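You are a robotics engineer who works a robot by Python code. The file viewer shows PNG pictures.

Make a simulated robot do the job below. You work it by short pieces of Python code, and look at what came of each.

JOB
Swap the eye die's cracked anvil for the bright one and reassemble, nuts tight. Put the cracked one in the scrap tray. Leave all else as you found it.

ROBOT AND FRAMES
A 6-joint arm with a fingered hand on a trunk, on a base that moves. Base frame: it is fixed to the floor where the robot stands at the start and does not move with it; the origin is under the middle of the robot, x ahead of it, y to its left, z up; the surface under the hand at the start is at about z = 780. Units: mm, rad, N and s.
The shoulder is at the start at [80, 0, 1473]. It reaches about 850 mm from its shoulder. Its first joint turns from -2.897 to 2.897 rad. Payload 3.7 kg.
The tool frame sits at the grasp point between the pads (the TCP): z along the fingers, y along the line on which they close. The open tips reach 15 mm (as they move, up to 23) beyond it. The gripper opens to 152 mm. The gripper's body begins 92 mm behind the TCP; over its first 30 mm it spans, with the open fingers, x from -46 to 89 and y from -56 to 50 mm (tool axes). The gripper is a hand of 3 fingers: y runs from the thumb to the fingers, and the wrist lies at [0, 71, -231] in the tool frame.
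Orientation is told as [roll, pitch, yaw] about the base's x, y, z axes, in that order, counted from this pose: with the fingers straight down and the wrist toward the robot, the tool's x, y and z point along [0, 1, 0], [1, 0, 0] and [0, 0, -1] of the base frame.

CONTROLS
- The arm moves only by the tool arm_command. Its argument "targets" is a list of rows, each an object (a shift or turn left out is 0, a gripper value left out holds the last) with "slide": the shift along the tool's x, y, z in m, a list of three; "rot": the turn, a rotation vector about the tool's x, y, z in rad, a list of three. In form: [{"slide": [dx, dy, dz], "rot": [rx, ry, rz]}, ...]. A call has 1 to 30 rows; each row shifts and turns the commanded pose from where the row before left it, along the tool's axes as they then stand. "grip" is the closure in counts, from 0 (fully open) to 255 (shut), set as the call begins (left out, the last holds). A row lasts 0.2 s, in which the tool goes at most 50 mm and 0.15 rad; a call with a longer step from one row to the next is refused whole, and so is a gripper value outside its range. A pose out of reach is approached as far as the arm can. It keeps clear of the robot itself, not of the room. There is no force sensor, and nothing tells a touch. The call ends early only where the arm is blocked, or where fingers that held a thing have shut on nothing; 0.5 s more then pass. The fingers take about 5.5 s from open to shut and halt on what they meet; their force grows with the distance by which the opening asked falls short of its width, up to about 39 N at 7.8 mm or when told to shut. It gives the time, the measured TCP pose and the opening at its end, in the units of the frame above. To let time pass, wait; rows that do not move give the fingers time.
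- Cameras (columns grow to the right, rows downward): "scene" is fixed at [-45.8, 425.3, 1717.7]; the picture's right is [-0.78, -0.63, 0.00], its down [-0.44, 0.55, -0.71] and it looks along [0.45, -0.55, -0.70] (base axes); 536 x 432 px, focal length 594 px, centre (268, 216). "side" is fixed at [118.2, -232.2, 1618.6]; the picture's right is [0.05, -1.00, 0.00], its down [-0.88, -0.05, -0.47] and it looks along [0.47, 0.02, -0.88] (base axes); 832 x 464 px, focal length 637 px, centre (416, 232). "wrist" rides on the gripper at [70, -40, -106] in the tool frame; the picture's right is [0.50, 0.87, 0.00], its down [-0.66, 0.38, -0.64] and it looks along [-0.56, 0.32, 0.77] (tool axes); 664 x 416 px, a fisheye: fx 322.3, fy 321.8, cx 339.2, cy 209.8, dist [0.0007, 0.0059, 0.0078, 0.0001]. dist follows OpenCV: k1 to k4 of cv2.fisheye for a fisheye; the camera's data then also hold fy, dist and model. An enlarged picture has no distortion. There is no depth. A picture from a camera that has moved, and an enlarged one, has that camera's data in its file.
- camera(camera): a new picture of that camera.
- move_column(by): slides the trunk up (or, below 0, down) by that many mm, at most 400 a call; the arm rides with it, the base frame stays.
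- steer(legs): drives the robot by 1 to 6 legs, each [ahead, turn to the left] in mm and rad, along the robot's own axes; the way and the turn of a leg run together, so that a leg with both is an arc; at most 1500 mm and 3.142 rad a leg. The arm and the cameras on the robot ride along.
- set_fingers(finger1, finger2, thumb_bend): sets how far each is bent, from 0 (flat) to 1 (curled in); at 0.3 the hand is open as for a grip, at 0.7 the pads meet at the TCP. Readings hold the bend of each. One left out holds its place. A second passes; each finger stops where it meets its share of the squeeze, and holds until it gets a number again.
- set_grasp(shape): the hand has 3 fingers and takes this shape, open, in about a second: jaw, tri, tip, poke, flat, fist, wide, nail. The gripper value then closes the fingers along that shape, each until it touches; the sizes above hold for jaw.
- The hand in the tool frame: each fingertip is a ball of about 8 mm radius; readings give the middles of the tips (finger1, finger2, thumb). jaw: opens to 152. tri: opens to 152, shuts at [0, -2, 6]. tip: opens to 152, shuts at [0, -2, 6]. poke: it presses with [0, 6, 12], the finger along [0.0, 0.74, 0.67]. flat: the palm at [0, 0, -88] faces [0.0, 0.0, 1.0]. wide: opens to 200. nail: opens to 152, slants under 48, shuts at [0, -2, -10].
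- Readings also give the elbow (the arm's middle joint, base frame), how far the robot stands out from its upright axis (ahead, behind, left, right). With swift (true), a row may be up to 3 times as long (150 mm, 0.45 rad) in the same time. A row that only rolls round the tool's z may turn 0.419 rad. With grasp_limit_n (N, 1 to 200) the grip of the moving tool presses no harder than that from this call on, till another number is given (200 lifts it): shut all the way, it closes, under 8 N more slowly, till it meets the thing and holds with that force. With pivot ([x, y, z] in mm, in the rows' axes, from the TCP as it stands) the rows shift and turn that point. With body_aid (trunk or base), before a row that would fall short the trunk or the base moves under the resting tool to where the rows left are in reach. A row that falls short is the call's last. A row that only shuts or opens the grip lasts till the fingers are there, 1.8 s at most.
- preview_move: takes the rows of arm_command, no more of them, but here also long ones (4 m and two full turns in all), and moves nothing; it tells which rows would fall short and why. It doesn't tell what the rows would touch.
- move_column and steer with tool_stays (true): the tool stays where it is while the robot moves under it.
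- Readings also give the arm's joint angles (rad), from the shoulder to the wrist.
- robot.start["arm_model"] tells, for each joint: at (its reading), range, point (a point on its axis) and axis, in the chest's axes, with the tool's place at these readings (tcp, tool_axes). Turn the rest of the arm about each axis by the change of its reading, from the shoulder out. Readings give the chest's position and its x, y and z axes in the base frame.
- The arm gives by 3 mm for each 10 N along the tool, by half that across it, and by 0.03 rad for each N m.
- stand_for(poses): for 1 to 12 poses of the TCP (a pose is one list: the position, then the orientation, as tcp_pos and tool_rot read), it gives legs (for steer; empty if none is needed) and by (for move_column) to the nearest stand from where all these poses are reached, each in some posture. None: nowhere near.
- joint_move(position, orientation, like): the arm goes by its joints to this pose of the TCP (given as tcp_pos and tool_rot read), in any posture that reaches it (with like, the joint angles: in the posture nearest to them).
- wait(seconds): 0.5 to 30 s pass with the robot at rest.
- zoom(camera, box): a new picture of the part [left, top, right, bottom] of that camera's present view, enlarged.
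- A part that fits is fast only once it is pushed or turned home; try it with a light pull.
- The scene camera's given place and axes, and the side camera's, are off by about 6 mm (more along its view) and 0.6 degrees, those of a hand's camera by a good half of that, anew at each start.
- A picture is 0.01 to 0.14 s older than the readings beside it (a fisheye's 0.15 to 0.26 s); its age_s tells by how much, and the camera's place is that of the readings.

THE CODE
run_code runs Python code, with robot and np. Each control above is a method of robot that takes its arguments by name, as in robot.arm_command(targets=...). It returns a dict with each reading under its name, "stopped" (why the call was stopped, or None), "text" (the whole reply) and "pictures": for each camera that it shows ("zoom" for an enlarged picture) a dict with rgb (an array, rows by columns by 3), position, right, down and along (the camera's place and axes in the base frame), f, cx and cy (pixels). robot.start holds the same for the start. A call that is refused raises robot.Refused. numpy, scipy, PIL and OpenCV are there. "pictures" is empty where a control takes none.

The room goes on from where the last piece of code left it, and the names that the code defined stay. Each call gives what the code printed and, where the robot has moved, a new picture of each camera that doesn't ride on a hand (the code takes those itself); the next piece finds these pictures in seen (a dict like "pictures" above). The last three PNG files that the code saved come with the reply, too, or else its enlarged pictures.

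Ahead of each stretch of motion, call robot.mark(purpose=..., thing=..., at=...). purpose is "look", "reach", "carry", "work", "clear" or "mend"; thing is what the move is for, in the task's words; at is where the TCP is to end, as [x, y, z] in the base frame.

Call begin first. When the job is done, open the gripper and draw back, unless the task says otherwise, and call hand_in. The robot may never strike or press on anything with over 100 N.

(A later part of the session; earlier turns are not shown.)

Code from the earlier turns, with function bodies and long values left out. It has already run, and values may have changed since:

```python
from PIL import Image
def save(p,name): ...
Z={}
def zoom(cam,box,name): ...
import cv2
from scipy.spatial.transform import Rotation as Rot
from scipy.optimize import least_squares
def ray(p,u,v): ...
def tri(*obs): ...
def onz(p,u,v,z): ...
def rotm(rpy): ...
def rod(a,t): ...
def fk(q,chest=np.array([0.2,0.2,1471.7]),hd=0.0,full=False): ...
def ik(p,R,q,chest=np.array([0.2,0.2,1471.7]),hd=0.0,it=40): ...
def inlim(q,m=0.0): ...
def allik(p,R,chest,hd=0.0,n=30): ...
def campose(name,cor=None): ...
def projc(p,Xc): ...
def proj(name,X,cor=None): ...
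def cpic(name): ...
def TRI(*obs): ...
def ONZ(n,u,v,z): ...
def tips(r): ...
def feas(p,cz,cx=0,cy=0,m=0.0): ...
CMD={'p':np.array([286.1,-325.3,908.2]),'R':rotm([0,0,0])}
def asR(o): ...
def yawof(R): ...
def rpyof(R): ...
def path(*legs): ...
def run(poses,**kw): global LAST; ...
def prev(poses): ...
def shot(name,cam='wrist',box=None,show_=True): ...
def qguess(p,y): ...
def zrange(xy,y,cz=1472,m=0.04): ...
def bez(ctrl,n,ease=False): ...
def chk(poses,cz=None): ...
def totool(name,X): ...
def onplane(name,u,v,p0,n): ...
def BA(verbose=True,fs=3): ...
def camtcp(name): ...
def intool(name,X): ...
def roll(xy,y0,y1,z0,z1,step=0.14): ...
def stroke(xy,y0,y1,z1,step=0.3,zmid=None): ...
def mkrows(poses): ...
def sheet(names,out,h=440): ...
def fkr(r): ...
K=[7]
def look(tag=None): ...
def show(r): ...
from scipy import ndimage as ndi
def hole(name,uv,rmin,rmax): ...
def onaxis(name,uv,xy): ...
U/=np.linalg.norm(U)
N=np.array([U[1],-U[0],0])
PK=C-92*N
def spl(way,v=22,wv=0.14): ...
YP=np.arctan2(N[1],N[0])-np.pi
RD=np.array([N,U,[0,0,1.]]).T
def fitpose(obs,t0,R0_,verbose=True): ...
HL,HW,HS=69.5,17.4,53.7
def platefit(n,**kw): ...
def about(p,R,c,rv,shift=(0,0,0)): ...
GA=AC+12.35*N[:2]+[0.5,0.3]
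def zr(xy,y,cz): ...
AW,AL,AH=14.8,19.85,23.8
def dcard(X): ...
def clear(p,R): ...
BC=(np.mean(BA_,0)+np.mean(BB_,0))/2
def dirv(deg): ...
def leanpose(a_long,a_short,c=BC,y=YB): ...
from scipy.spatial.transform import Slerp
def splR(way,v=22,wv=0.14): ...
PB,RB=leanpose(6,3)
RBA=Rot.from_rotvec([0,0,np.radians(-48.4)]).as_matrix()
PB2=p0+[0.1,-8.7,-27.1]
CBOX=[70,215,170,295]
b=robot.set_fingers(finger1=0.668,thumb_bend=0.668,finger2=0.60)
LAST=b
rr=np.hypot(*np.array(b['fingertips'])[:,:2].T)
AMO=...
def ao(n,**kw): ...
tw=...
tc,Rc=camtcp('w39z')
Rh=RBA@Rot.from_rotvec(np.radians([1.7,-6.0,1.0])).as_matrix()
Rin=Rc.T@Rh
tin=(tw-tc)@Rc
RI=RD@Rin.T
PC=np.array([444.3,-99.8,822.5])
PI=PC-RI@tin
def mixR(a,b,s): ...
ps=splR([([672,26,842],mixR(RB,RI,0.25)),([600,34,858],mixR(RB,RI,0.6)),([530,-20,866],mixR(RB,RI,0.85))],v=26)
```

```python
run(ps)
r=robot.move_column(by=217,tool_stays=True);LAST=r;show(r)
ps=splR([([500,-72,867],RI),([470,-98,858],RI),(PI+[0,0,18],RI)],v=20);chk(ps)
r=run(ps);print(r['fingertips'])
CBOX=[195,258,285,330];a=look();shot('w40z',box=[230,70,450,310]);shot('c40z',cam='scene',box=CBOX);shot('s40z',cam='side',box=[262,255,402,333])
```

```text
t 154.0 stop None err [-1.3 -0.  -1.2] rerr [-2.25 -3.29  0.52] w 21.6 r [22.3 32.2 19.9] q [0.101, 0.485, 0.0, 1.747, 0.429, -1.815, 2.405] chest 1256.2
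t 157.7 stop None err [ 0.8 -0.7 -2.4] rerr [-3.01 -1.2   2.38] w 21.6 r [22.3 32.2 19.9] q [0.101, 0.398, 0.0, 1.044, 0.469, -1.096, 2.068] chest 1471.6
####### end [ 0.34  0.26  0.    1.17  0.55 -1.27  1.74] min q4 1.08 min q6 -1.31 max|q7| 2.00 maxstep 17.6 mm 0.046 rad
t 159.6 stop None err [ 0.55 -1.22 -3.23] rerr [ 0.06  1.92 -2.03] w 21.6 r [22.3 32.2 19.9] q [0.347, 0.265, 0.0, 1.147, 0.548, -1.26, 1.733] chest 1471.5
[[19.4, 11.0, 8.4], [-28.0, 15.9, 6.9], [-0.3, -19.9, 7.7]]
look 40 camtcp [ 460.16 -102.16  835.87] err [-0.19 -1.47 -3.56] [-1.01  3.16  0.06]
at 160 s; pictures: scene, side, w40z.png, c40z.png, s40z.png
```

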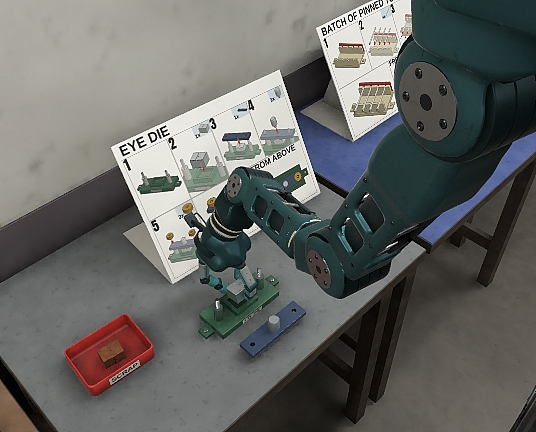

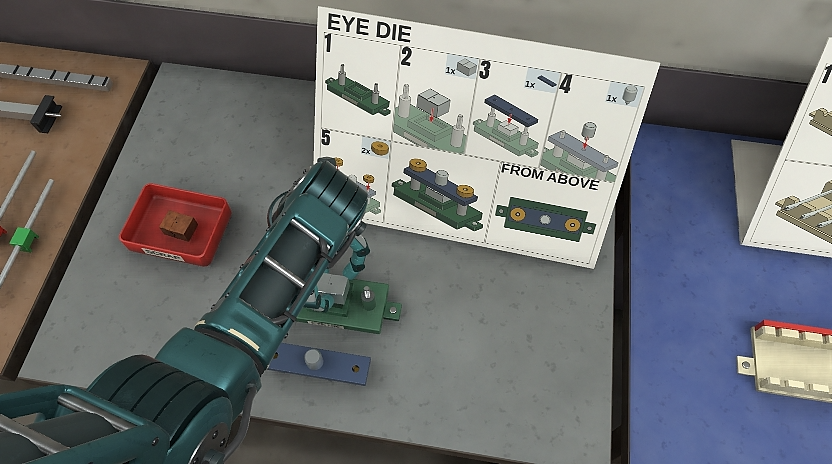

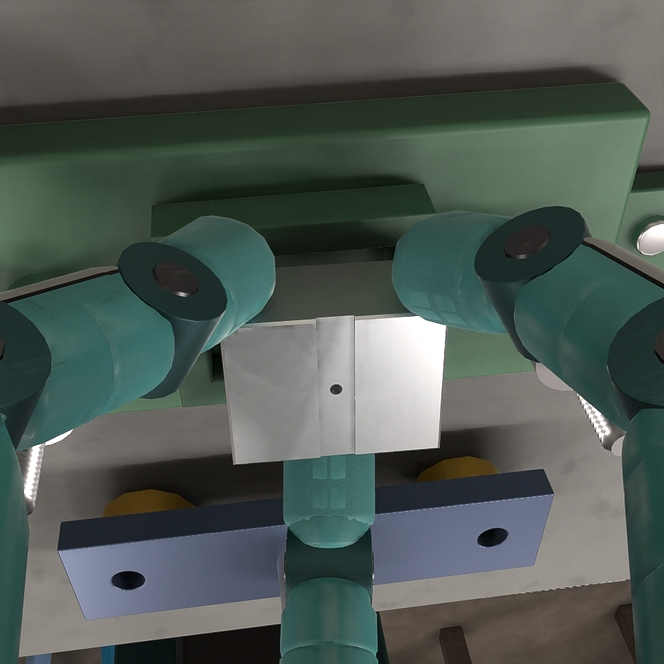

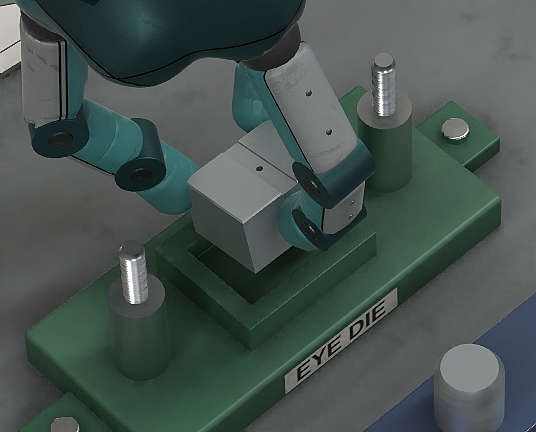

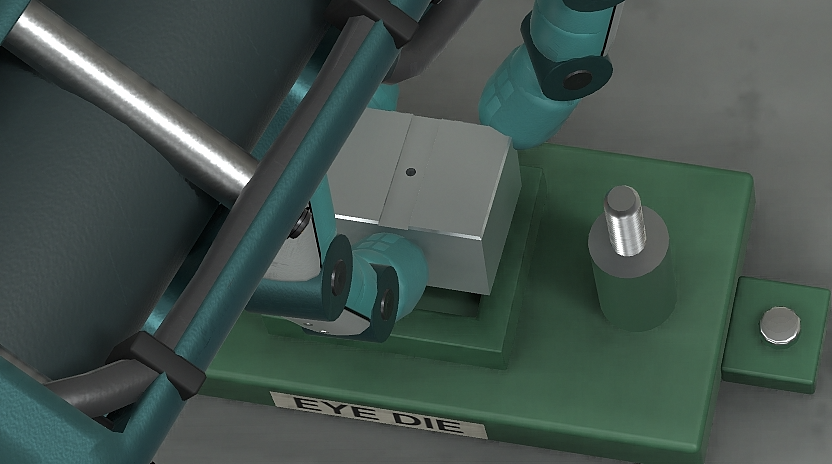

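```python
print('seated ref');t0,R0s=fitpose(ao('s26a',B=(323.5,142),C=(495.5,166.5),D=(469,289),h=(395,214.5))+ao('c26a',B=(217,159),C=(310,92),A=(279,213),h=(293.5,151.5))+[('c26a',(-AW,AL,-16.2),(281,243)),('s26a',(-AW,-AL,-16.2),(475.5,316))],PC,RD)
obf=ao('s40z',D=(481.5,239.5),Db=(489.5,295),h=(410.5,172))+ao('c40z',B=(188,180),A=(243.5,224),Ab=(254,273),Bb=(196,231),h=(259.5,168.5))
print('held fixed');tf,Rf=fitpose(obf,PC,RD)
obw=ao('w40z',A=(233,464.5),D=(440,448),h=(336,389))+[('w40z',(AW,-3.3,-0.6),(354.5,315)),('w40z',(AW,3.3,-0.6),(315.5,317.5)),('w40z',(-AW,-3.3,0),(355,454))]
print('held wrist');tw,Rw=fitpose(obw,PC,RD)
print('all');ta,Ra=fitpose(obf+obw,PC,RD)
def overlay(n,t,R,sc=2,half=130):
    im=np.asarray(Z[n]['rgb']).astype(np.uint8);im=cv2.resize(im,None,fx=sc,fy=sc,interpolation=cv2.INTER_CUBIC).copy()
    for a_,b_ in ('A B','B C','C D','D A','A Ab','B Bb','C Cb','D Db','Ab Bb','Bb Cb','Cb Db','Db Ab') and [e.split() for e in ('A B','B C','C D','D A','A Ab','B Bb','C Cb','D Db','Ab Bb','Bb Cb','Cb Db','Db Ab')]:
        uv=(proj(n,t+np.array([AMO[a_],AMO[b_]])@R.T)+0.5)*sc-0.5;cv2.line(im,tuple(int(x) for x in uv[0]*16),tuple(int(x) for x in uv[1]*16),(255,0,0),1,cv2.LINE_AA,4)
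    c=(proj(n,t+R@[0,0,-12])[0]*sc).astype(int);h=half*sc;return im[max(0,c[1]-h):c[1]+h,max(0,c[0]-h):c[0]+h]
Image.fromarray(np.hstack([overlay(n,tf,Rf) for n in ('s40z','c40z','w40z')])).save('o.png')
```

```text
seated ref
t [444.18 -99.78 822.28] rot(deg, own axes) [ 0.23 -0.11  0.01] rms 0.72
held fixed
t [ 449.16 -104.34  836.33] rot(deg, own axes) [-1.07  8.83 -1.12] rms 1.41
held wrist
t [ 450.6  -101.96  835.98] rot(deg, own axes) [-1.32 10.59 -0.45] rms 0.25
all
t [ 449.75 -102.8   835.43] rot(deg, own axes) [-1.69  9.35 -0.2 ] rms 3.96
at 160 s; pictures: o.png
```

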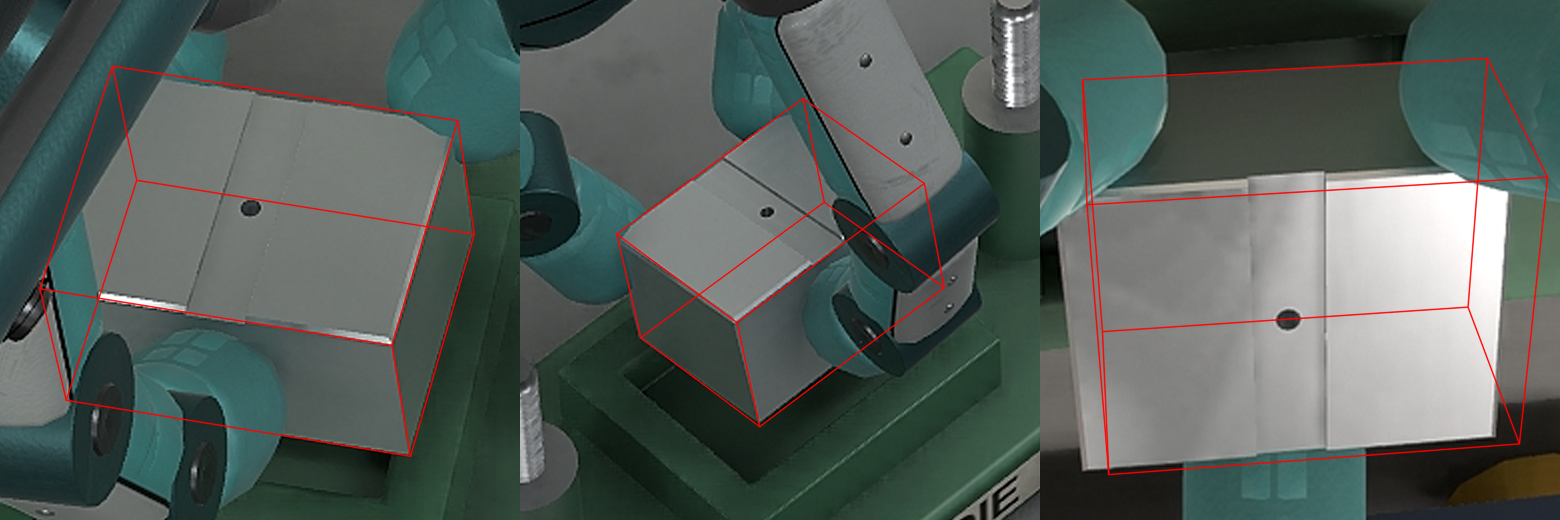

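```python
def correct(tnow,rotdeg,ttarget):
    Rn_=RD@Rot.from_rotvec(np.radians(rotdeg)).as_matrix();M=RD@Rn_.T
    tc,_=camtcp(f'w{K[0]}x');e=CMD['p']-tc
    return np.array(ttarget)+M@(tc-tnow)+e,M@CMD['R']
p1,R1=correct(tf,[-1.3,9.3,-0.9],[444.2,-99.8,834.0])
ps=path((p1,R1,3,0.04));chk(ps);r=run(ps);print(r['fingertips'])
a=look();shot('w41z',box=[230,70,450,310]);shot('c41z',cam='scene',box=CBOX);shot('s41z',cam='side',box=[262,255,402,333])
```

```text
##### end [ 0.38  0.13  0.    1.32  0.64 -1.19  1.61] min q4 1.20 min q6 -1.25 max|q7| 1.72 maxstep 1.4 mm 0.033 rad
t 161.1 stop None err [ 0.82 -1.83 -0.6 ] rerr [-3.43 -4.34  5.68] w 21.6 r [22.3 32.2 19.9] q [0.382, 0.133, 0.0, 1.307, 0.646, -1.187, 1.599] chest 1471.5
[[19.4, 11.0, 8.4], [-28.0, 15.9, 6.9], [-0.3, -19.9, 7.7]]
look 41 camtcp [455.74 -99.87 836.76] err [ 0.46 -3.9  -2.14] [-3.65 -3.29  5.12]
at 161 s; pictures: scene, side, w41z.png, c41z.png, s41z.png
```

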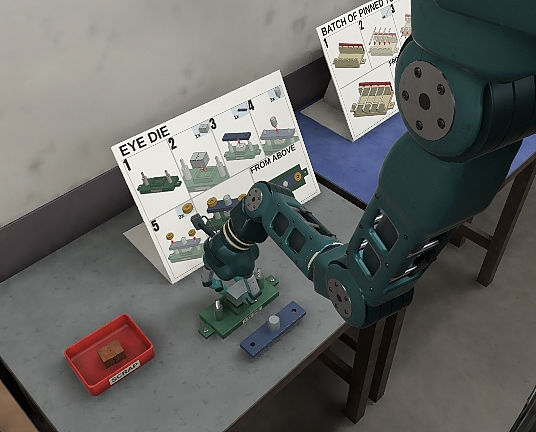

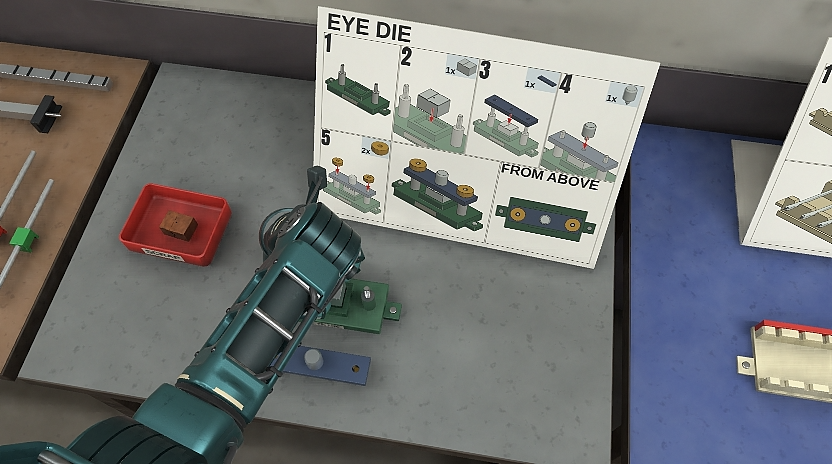

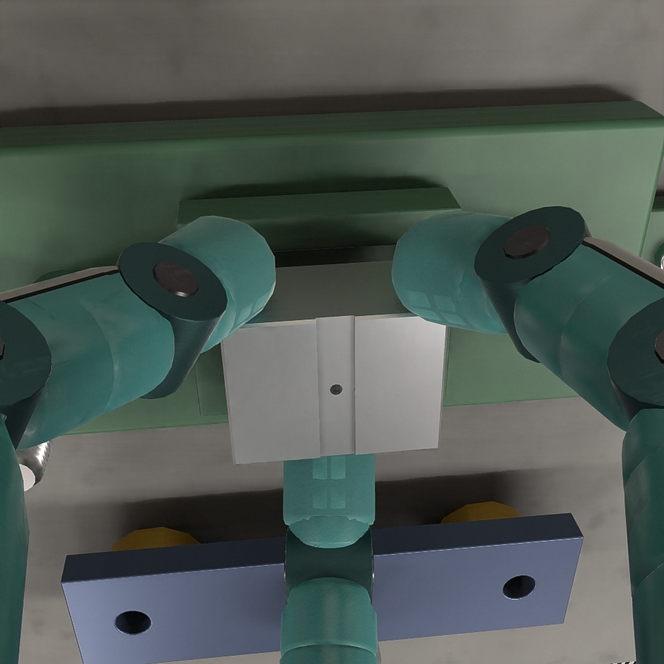

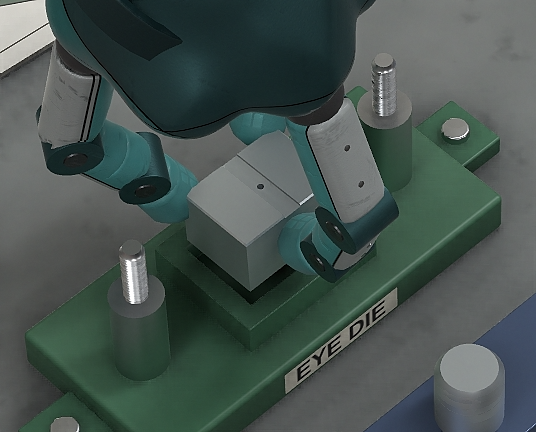

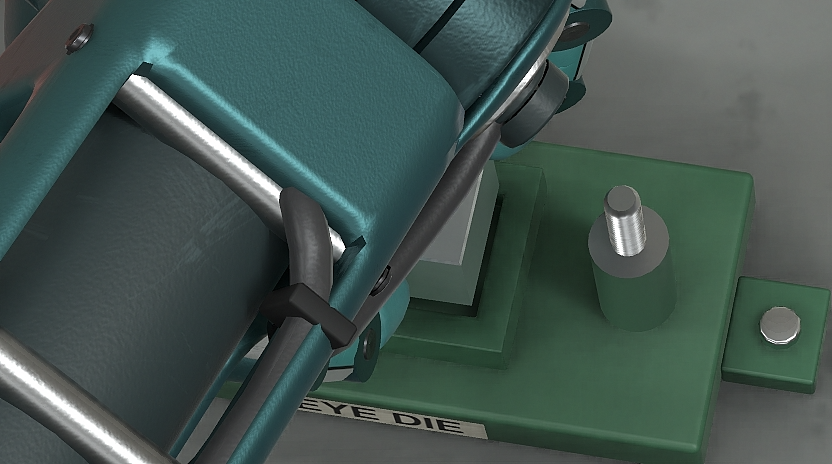

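```python
obf=ao('s41z',D=(461,264.5),Db=(472.5,306.5))+ao('c41z',B=(186.5,194),A=(246.5,247),Ab=(249.5,292),Bb=(188,240),h=(260.5,186.3))
print('held fixed');tf,Rf=fitpose(obf,PC,RD)
def edgefit(segs,pts_,t,R,rng=3.0):
    for it in range(3):
        M=[]
        for n,a_,b_,s0,s1 in segs:
            im=ndi.gaussian_filter(np.asarray(Z[n]['rgb']).astype(float),(0.7,0.7,0));A_,B_=np.array(a_,float),np.array(b_,float)
            for s in np.linspace(s0,s1,10):
                m=A_+(B_-A_)*s;uv=proj(n,t+np.array([m,m+(B_-A_)*0.01])@R.T);d=uv[1]-uv[0];d/=np.linalg.norm(d);nn=np.array([-d[1],d[0]])
                rs=np.arange(-rng-.5,rng+.51,0.1);v=0
                for o in (-1,0,1):
                    xy=uv[0]+o*d+np.outer(rs,nn);v=v+np.stack([ndi.map_coordinates(im[...,k],[xy[:,1],xy[:,0]],order=3,prefilter=False) for k in range(3)],1)
                g=np.linalg.norm(v[10:]-v[:-10],axis=1);M.append((n,m,uv[0]+nn*rs[5+np.argmax(g)],nn))
        def f(x):
            Rr=Rot.from_rotvec(x[3:]).as_matrix()@R
            return np.r_[[(proj(n,x[:3]+Rr@m)[0]-uv)@nn for n,m,uv,nn in M],np.ravel([2*(proj(n,x[:3]+Rr@np.array(m,float))[0]-uv) for n,m,uv in pts_])]
        s=least_squares(f,np.r_[t,0,0,0],x_scale='jac',loss='soft_l1',f_scale=0.7);t=s.x[:3];R=Rot.from_rotvec(s.x[3:]).as_matrix()@R
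    print('edge t',t,'rot',np.degrees(Rot.from_matrix(RD.T@R).as_rotvec()),'rms',np.sqrt(np.mean(s.fun**2)).round(2),'per edge',s.fun[:len(M)].reshape(-1,10).mean(1));return t,R
def sg(n,*es): return [(n,AMO[e[0]],AMO[e[1]],e[2],e[3]) for e in es]
te,Re=edgefit(sg('c41z',('Bb','Ab',.1,.9),('Ab','Db',.05,.4),('A','Ab',.15,.9),('B','Bb',.6,.95))+sg('s41z',('Db','Cb',.1,.85),('Db','Ab',.03,.3),('D','Db',.15,.85),('C','Cb',.3,.9)),ao('c41z',h=(260.5,186.3)),tf,Rf)
print('bottom centre',te+Re@[0,0,-AH],tf+Rf@[0,0,-AH])
Image.fromarray(np.hstack([overlay(n,te,Re,3,100) for n in ('s41z','c41z')])).save('o.png')
SW,SL=22.55,27.85
print('socket in wrist');ts,Rs=fitpose([('w41z',(SW,SL,-13.2),(180,200)),('w41z',(SW,-SL,-13.2),(446.5,186.5)),('w41z',(SW,SL,0),(178,224)),('w41z',(-SW,SL,0),(200,416)),('w41z',(0,HS,45.4),(20,475)),('w41z',(34.6,-73.4,-26.5),(636,100))],[444,-100,806],RD)
tw,Rw=fitpose([('w41z',m,uv) for _,m,uv in obw],PC,RD);print('anvil bottom in socket frame',Rs.T@(tw+Rw@[0,0,-AH]-ts),np.degrees(Rot.from_matrix(Rs.T@Rw).as_rotvec()))
```

```text
held fixed
t [444.8  -99.76 834.76] rot(deg, own axes) [-0.31  0.6  -0.54] rms 0.91
edge t [444.99 -99.6  835.54] rot [ 0.62  1.48 -0.27] rms 0.97 per edge [ 0.48  0.61 -0.19 -0.87 -0.49  0.65  0.18 -0.75]
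bottom centre [444.41 -99.27 811.75] [444.54 -99.85 810.96]
socket in wrist
t [ 445.37 -100.56  806.23] rot(deg, own axes) [0.54 0.57 0.54] rms 0.88
t [446.3  -99.87 835.25] rot(deg, own axes) [-0.18  0.9   0.76] rms 0.25
anvil bottom in socket frame [0.42 0.77 5.21] [-0.72  0.33  0.21]
at 161 s; pictures: o.png
```

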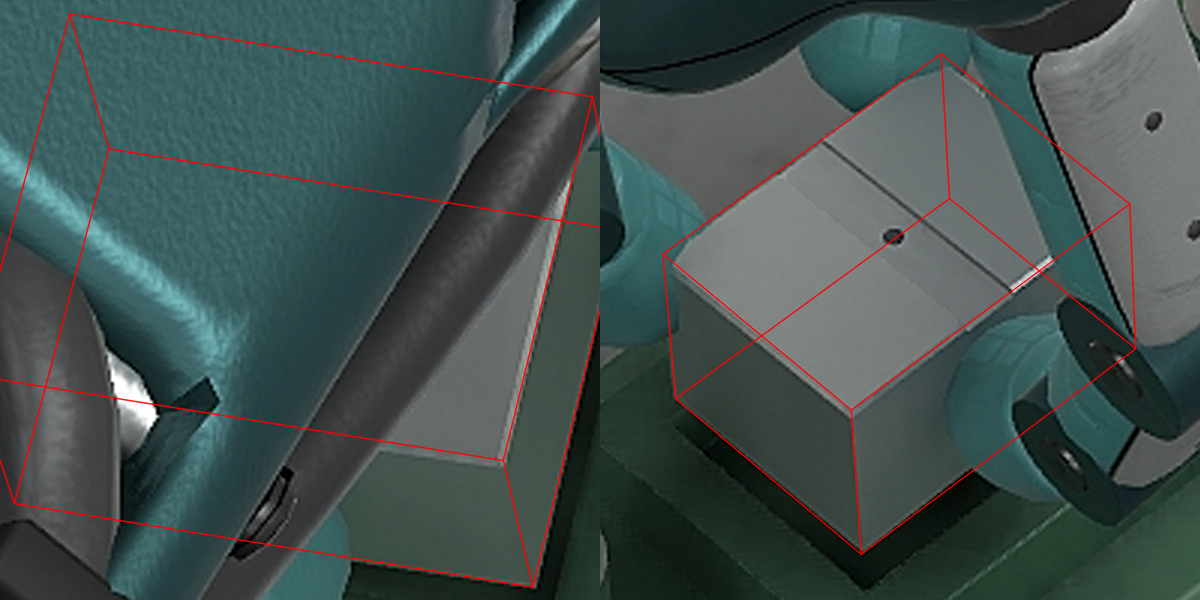

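```python
p1=CMD['p']+[-0.3,-0.2,-8.5]
r=run(path((p1,None,1.8)));print(r['fingertips'])
a=look();shot('w42z',box=[230,70,450,310]);shot('c42z',cam='scene',box=CBOX);shot('s42z',cam='side',box=[262,255,402,333])
```

```text
t 162.5 stop None err [ 0.22 -0.93 -2.5 ] rerr [-3.03 -2.14  3.59] w 17.9 r [20.63 33.51 16.44] q [0.382, 0.138, 0.0, 1.262, 0.654, -1.157, 1.576] chest 1471.5
[[18.1, 9.9, 7.3], [-29.5, 15.9, 6.9], [1.1, -16.4, 5.8]]
look 42 camtcp [455.77 -98.3  827.38] err [ 0.79 -2.13 -3.02] [-3.31 -0.09  3.15]
at 162 s; pictures: scene, side, w42z.png, c42z.png, s42z.png
```

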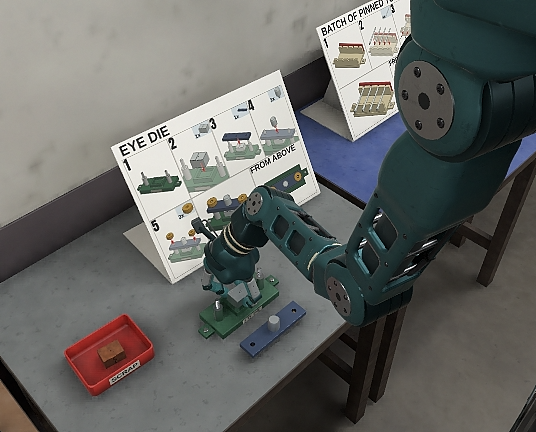

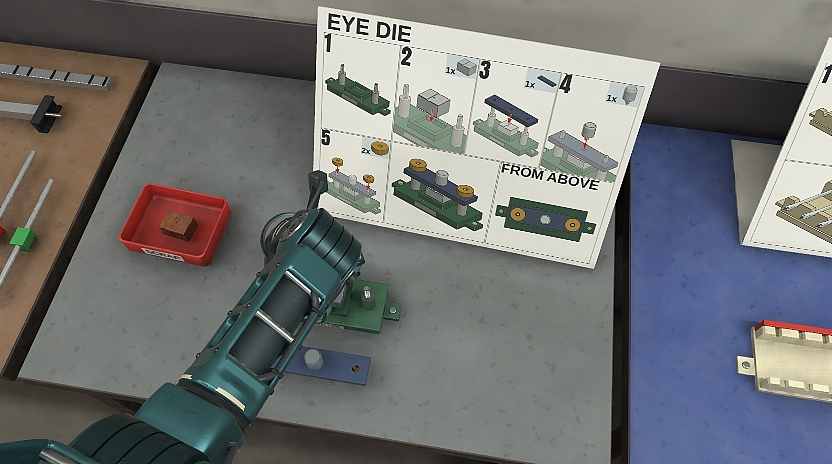

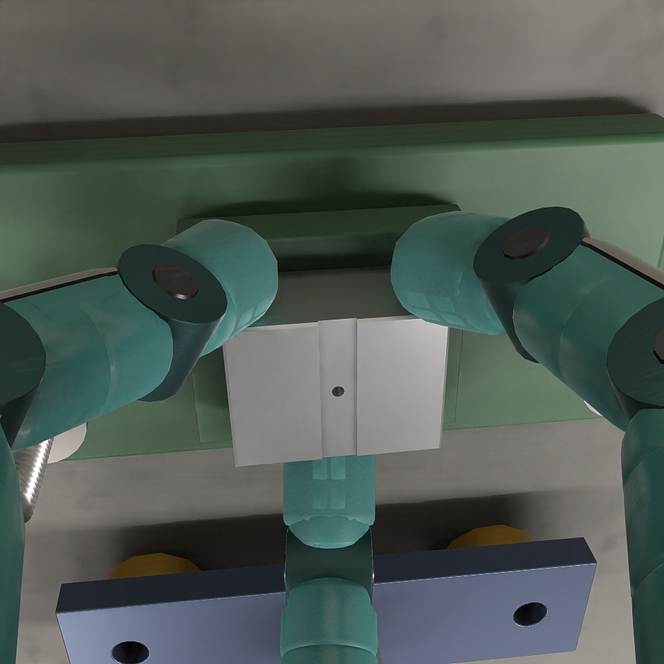

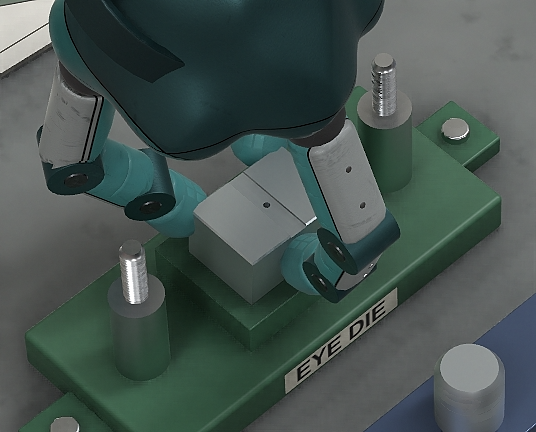

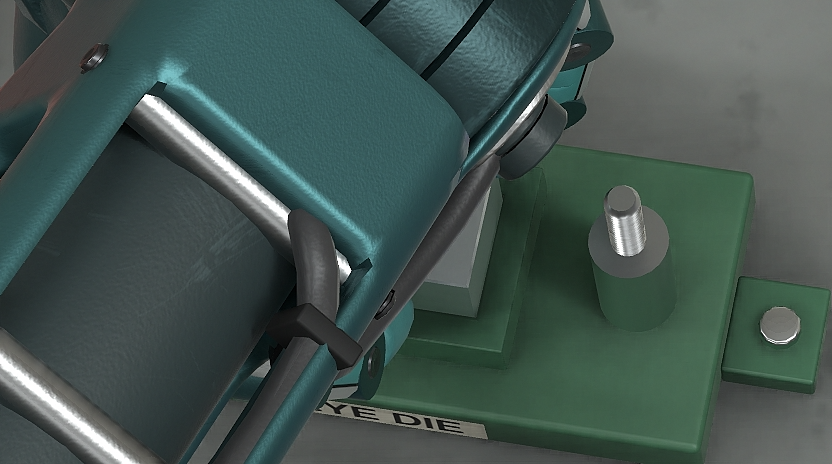

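```python
print('now',onaxis('c42z',(266.5,204.7),PC[:2]),'seated ref',onaxis('c26a',(293.5,151.5),PC[:2]),proj('c42z',[444.38,-99.66,821.89]))
r=run(path((CMD['p']+[0,0,-5.5],None,1.9)));print(r['fingertips'])
a=look();shot('w43z',box=[230,70,450,310]);shot('c43z',cam='scene',box=CBOX);shot('s43z',cam='side',box=[262,255,402,333])
c,ax=hole('c43z',(267,212),1,9);print(c,ax,onaxis('c43z',c,PC[:2]))
```

```text
now (np.float64(825.12), np.float64(-0.73)) seated ref (np.float64(821.94), np.float64(0.24)) [[264.07 211.31]]
t 163.7 stop None err [-0.48 -1.33  3.5 ] rerr [-1.22  0.26  4.47] w 19.8 r [19.84 31.97 20.2 ] q [0.38, 0.145, 0.0, 1.246, 0.656, -1.152, 1.571] chest 1471.6
[[16.9, 10.4, 7.8], [-27.5, 16.3, 5.2], [0.1, -20.2, 8.6]]
look 43 camtcp [456.1  -98.87 826.27] err [ 1.12 -2.7   1.36] [-1.33 -0.21  7.43]
[266.42 209.12] [ 8.96 12.95] (np.float64(822.87), np.float64(-0.63))
at 164 s; pictures: scene, side, w43z.png, c43z.png, s43z.png
```

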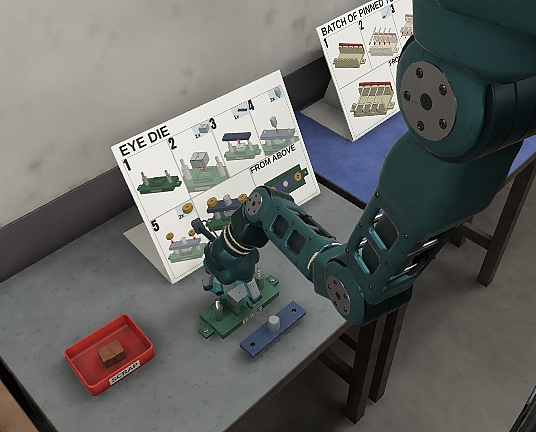

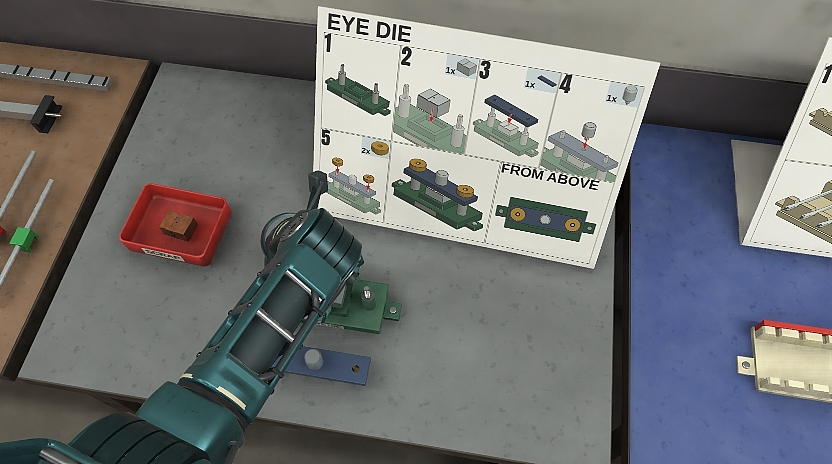

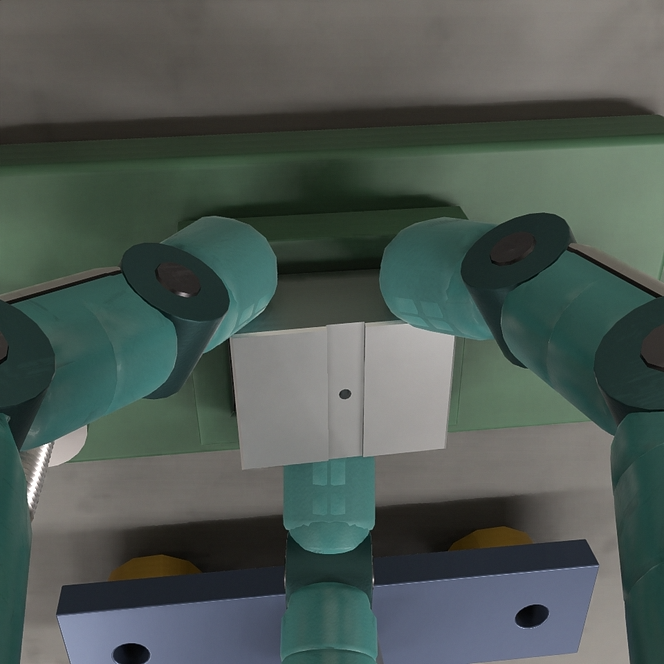

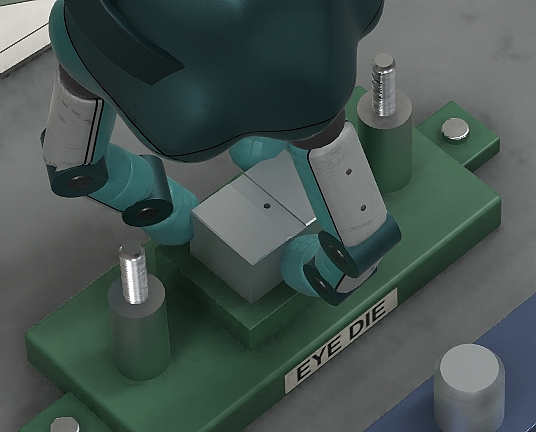

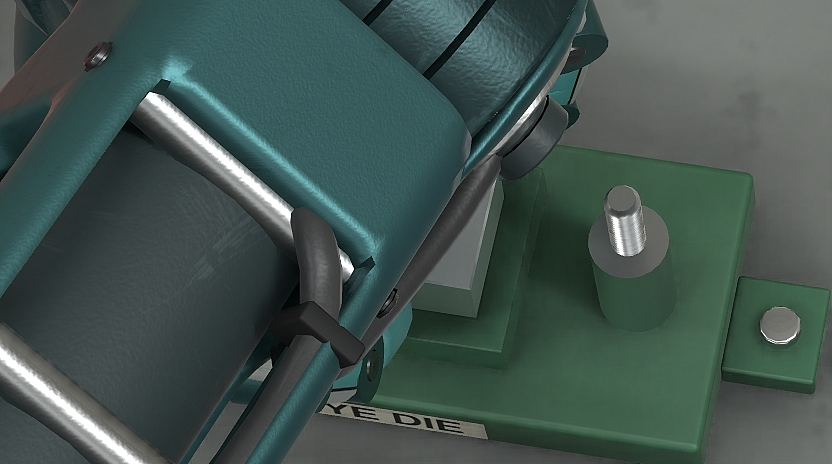

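```python
robot.mark(purpose='clear',thing='bright anvil',at=[*CMD['p'][:2],850])
r=run(path((CMD['p']+[0,0,4],None,1.4)),grip=145);print(r['fingertips'])
a=look();shot('w44z',box=[230,70,450,310]);shot('c44z',cam='scene',box=CBOX);shot('s44z',cam='side',box=[262,255,402,333])
def dot(n,uv,r=7):
    im=np.asarray(Z[n]['rgb']).astype(float).sum(2);u,v=int(round(uv[0])),int(round(uv[1]));w_=im[v-r:v+r+1,u-r:u+r+1];m=np.clip(np.median(w_)*0.8-w_,0,None);y,x=ndi.center_of_mass(m);return np.array([u-r+x,v-r+y])
c=dot('c44z',(265,210));print(c,onaxis('c44z',c,PC[:2]),onaxis('c26a',dot('c26a',(293.5,151.5)),PC[:2]))
```

```text
t 164.8 stop None err [-1.28 -0.63 -1.4 ] rerr [-1.22  0.26  4.47] w 61.1 r [36.89 48.4  36.1 ] q [0.38, 0.14, 0.0, 1.257, 0.654, -1.154, 1.573] chest 1470.7
[[32.2, 18.0, 5.9], [-41.5, 24.9, 6.2], [0.1, -36.1, 7.1]]
look 44 camtcp [454.94 -97.91 825.92] err [-0.05 -1.74 -2.98] [-3.25 -2.38  4.89]
[264.51 210.07] (np.float64(822.45), np.float64(-0.01)) (np.float64(822.22), np.float64(0.24))
at 165 s; pictures: scene, side, w44z.png, c44z.png, s44z.png
```

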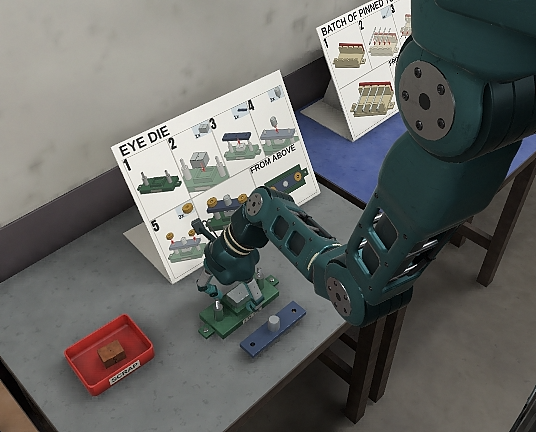

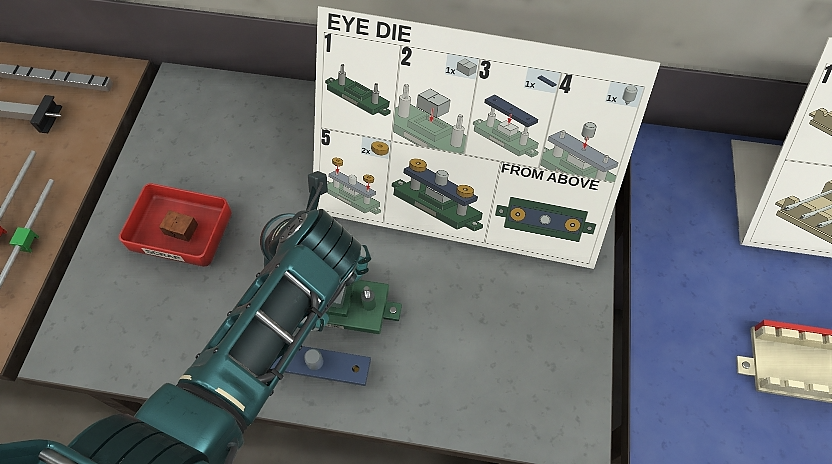

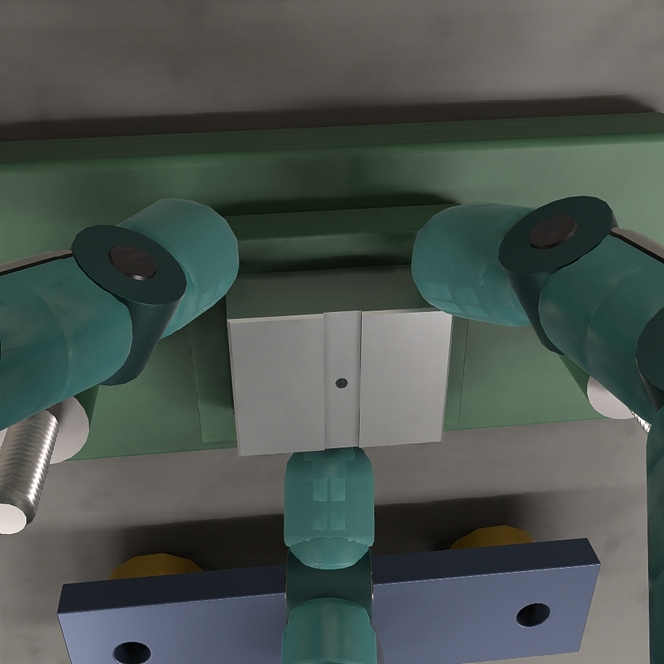

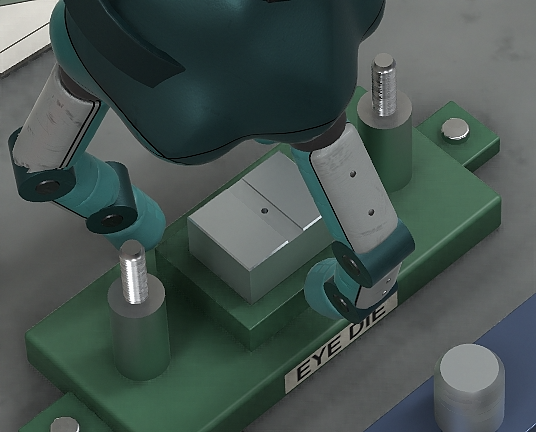

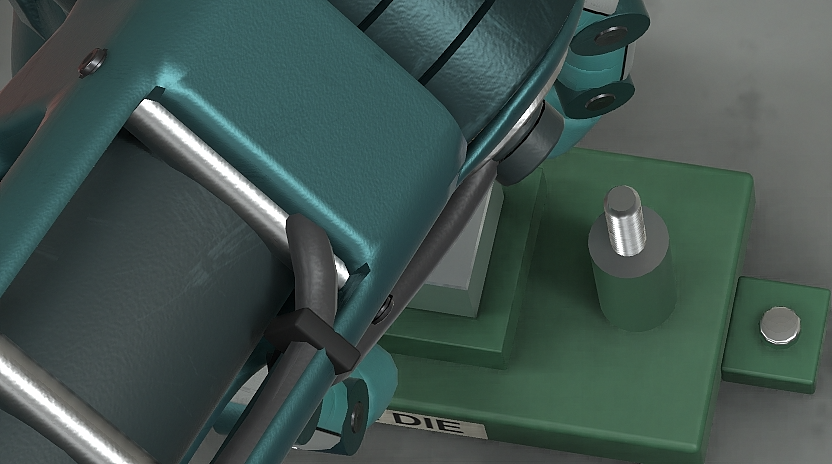

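```python
shot('cp',cam='scene',box=[228,292,318,364],show_=False);shot('sp',cam='side',box=[250,322,390,400],show_=False)
H=[]
for xy in (PK[:2]-HS*U[:2],PK[:2]+HS*U[:2]):
    uv=proj('cp',[*xy,805])[0];c,ax=hole('cp',uv,6,22);H.append(ONZ('cp',*c,805.3));print(uv,c,ax,H[-1])
c,ax=hole('sp',proj('sp',H[0])[0],10,30);print(TRI(('sp',*c),('cp',*proj('cp',H[0])[0])))
PKC=(H[0]+H[1])/2;d=H[1]-H[0];print(PKC,np.degrees(np.arctan2(-d[0],d[1])),np.degrees(YP+np.pi))
GQ=PKC[:2]-9.5*N[:2]+[0.4,1.0]
p0=CMD['p'].copy();Rp=CMD['R'].copy();Ry=rotm([0,0,YP])
ps=splR([(p0+[0,0,22],Rp),(p0+[-10,0,48],mixR(Rp,Ry,0.2)),([400,-93,877],mixR(Rp,Ry,0.6)),([*(GQ+[8,0]),860],mixR(Rp,Ry,0.96)),([*GQ,834],Ry)],v=20);chk(ps);prev(ps)
robot.mark(purpose='reach',thing='plate with the punch',at=[*GQ,807])
r=run(ps,grip=136);print(r['fingertips'],r['shape'])
CBOX=[222,285,322,375];a=look();shot('w45z',box=[190,30,490,330]);shot('s45a',cam='side',box=[262,255,402,333]);shot('c45a',cam='scene',box=[190,268,280,340])
```

```text
[390.27 110.9 ] [392.33 111.06] [23.48 29.83] [ 346.26 -142.7   805.3 ]
[144.78 313.08] [145.98 312.35] [26.21 30.86] [359.29 -36.15 805.3 ]
(array([ 346.29, -143.07,  804.7 ]), array([0.2, 0.2]))
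[352.77 -89.43 805.3 ] -6.972822108025367 -6.741019878321826
########### end [ 0.39 -0.24  0.    1.69  0.25 -0.79  2.76] min q4 1.36 min q6 -1.25 max|q7| 2.76 maxstep 18.4 mm 0.129 rad
every row is in reach
fingertips at the last pose, as now bent (base frame): [[321.0, -119.0, 827.0], [324.0, -43.0, 827.0], [381.0, -93.0, 826.0]]
t 167.4 stop None err [-1.44 -1.09 -1.2 ] rerr [2.1  0.76 4.06] w 70.9 r [44.73 44.31 44.1 ] q [0.4, -0.236, 0.0, 1.672, 0.262, -0.778, 2.733] chest 1470.7
[[38.6, 22.6, 6.5], [-38.4, 22.1, 6.1], [-0.1, -44.1, 6.5]] jaw
look 45 camtcp [343.59 -89.89 829.77] err [-0.15 -2.58 -4.23] [3.36 0.67 2.62]
at 167 s; pictures: scene, side, w45z.png, s45a.png, c45a.png
```

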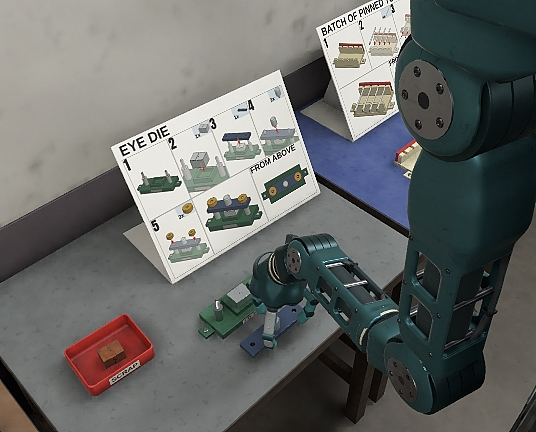

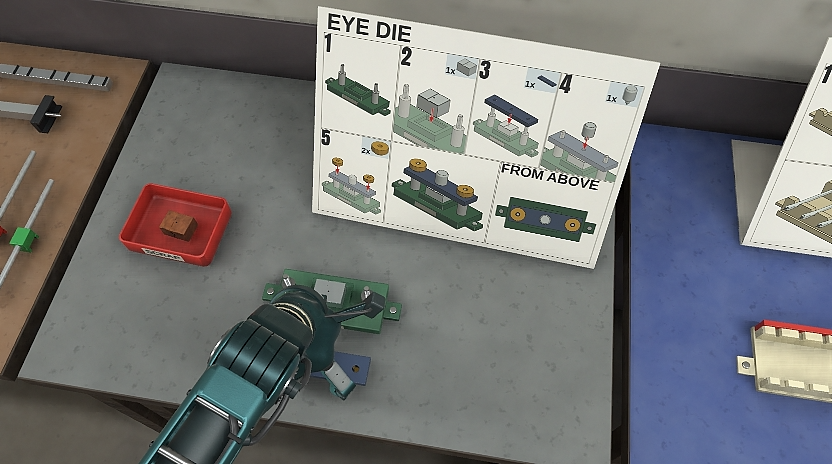

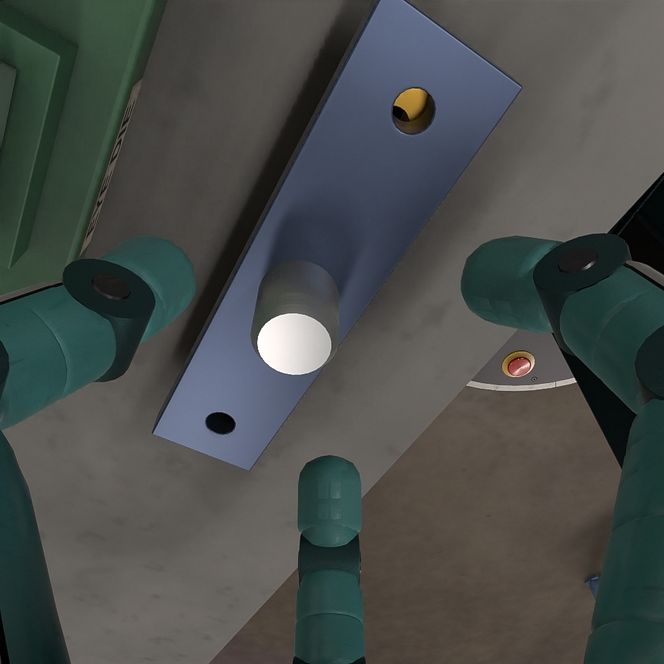

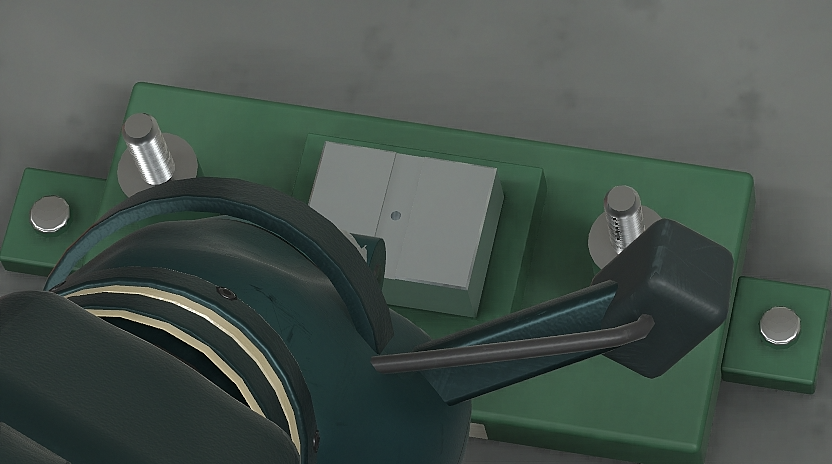

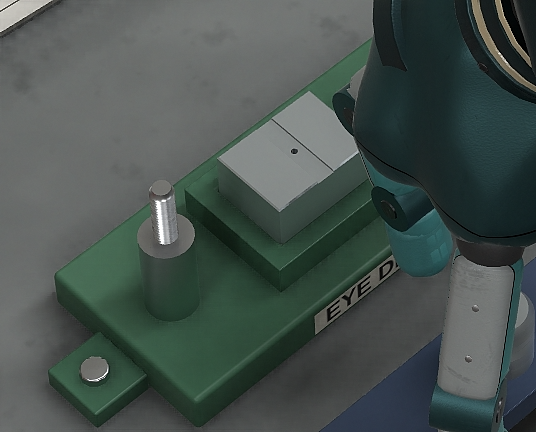

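```python
t,R=platefit('w45z',FR=(522,87),BL=(153,433),FL=(250,470),pu=(294,344),hR=(413,110.5),hL=(220.5,423))
tc,Rc=camtcp('w45z');ti=(t-tc)@Rc
dz=-(ti[2]+1.0);print(dz)
pq=CMD['p']+Rc@np.array([ti[0]+0.4,ti[1]+10.5,0])+[0,0,dz];print(pq)
r=run(path((pq,None,9)))
a=look();shot('w46z',box=[190,30,490,330])
r=run([(CMD['p'].copy(),CMD['R'].copy())],grip=255,grasp_limit_n=18);print(r['fingertips'])
a=look();shot('w47z',box=[190,30,490,330]);shot('c47z',cam='scene',box=CBOX)
```

```text
t [353.53 -90.18 799.46] rot(deg, own axes) [0.11 0.25 0.17] rms 0.45
   in tool [-0.75 -9.94 30.31] [-0.08  0.19  0.02]
-31.30509207848907
[343.22 -86.9  802.7 ]
t 168.7 stop None err [-0.02 -0.8  -2.1 ] rerr [0.11 0.99 5.06] w 70.9 r [44.73 44.31 44.1 ] q [0.396, -0.204, 0.0, 1.524, 0.295, -0.663, 2.688] chest 1470.7
look 46 camtcp [343.25 -89.81 799.78] err [ 0.03 -2.91 -2.91] [2.24 3.69 5.67]
t 173.3 stop None err [ 0.38 -0.8  -2.  ] rerr [2.1  0.76 5.06] w 20.0 r [11.24 13.98 20.8 ] q [0.394, -0.204, 0.0, 1.524, 0.295, -0.665, 2.69] chest 1471.1
[[-9.8, -5.5, -2.1], [-12.1, 7.0, 2.5], [-0.3, -20.8, 4.9]]
look 47 camtcp [343.69 -89.73 799.76] err [ 0.46 -2.84 -2.94] [2.79 4.69 5.09]
at 173 s; pictures: scene, side, w46z.png, w47z.png, c47z.png
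```

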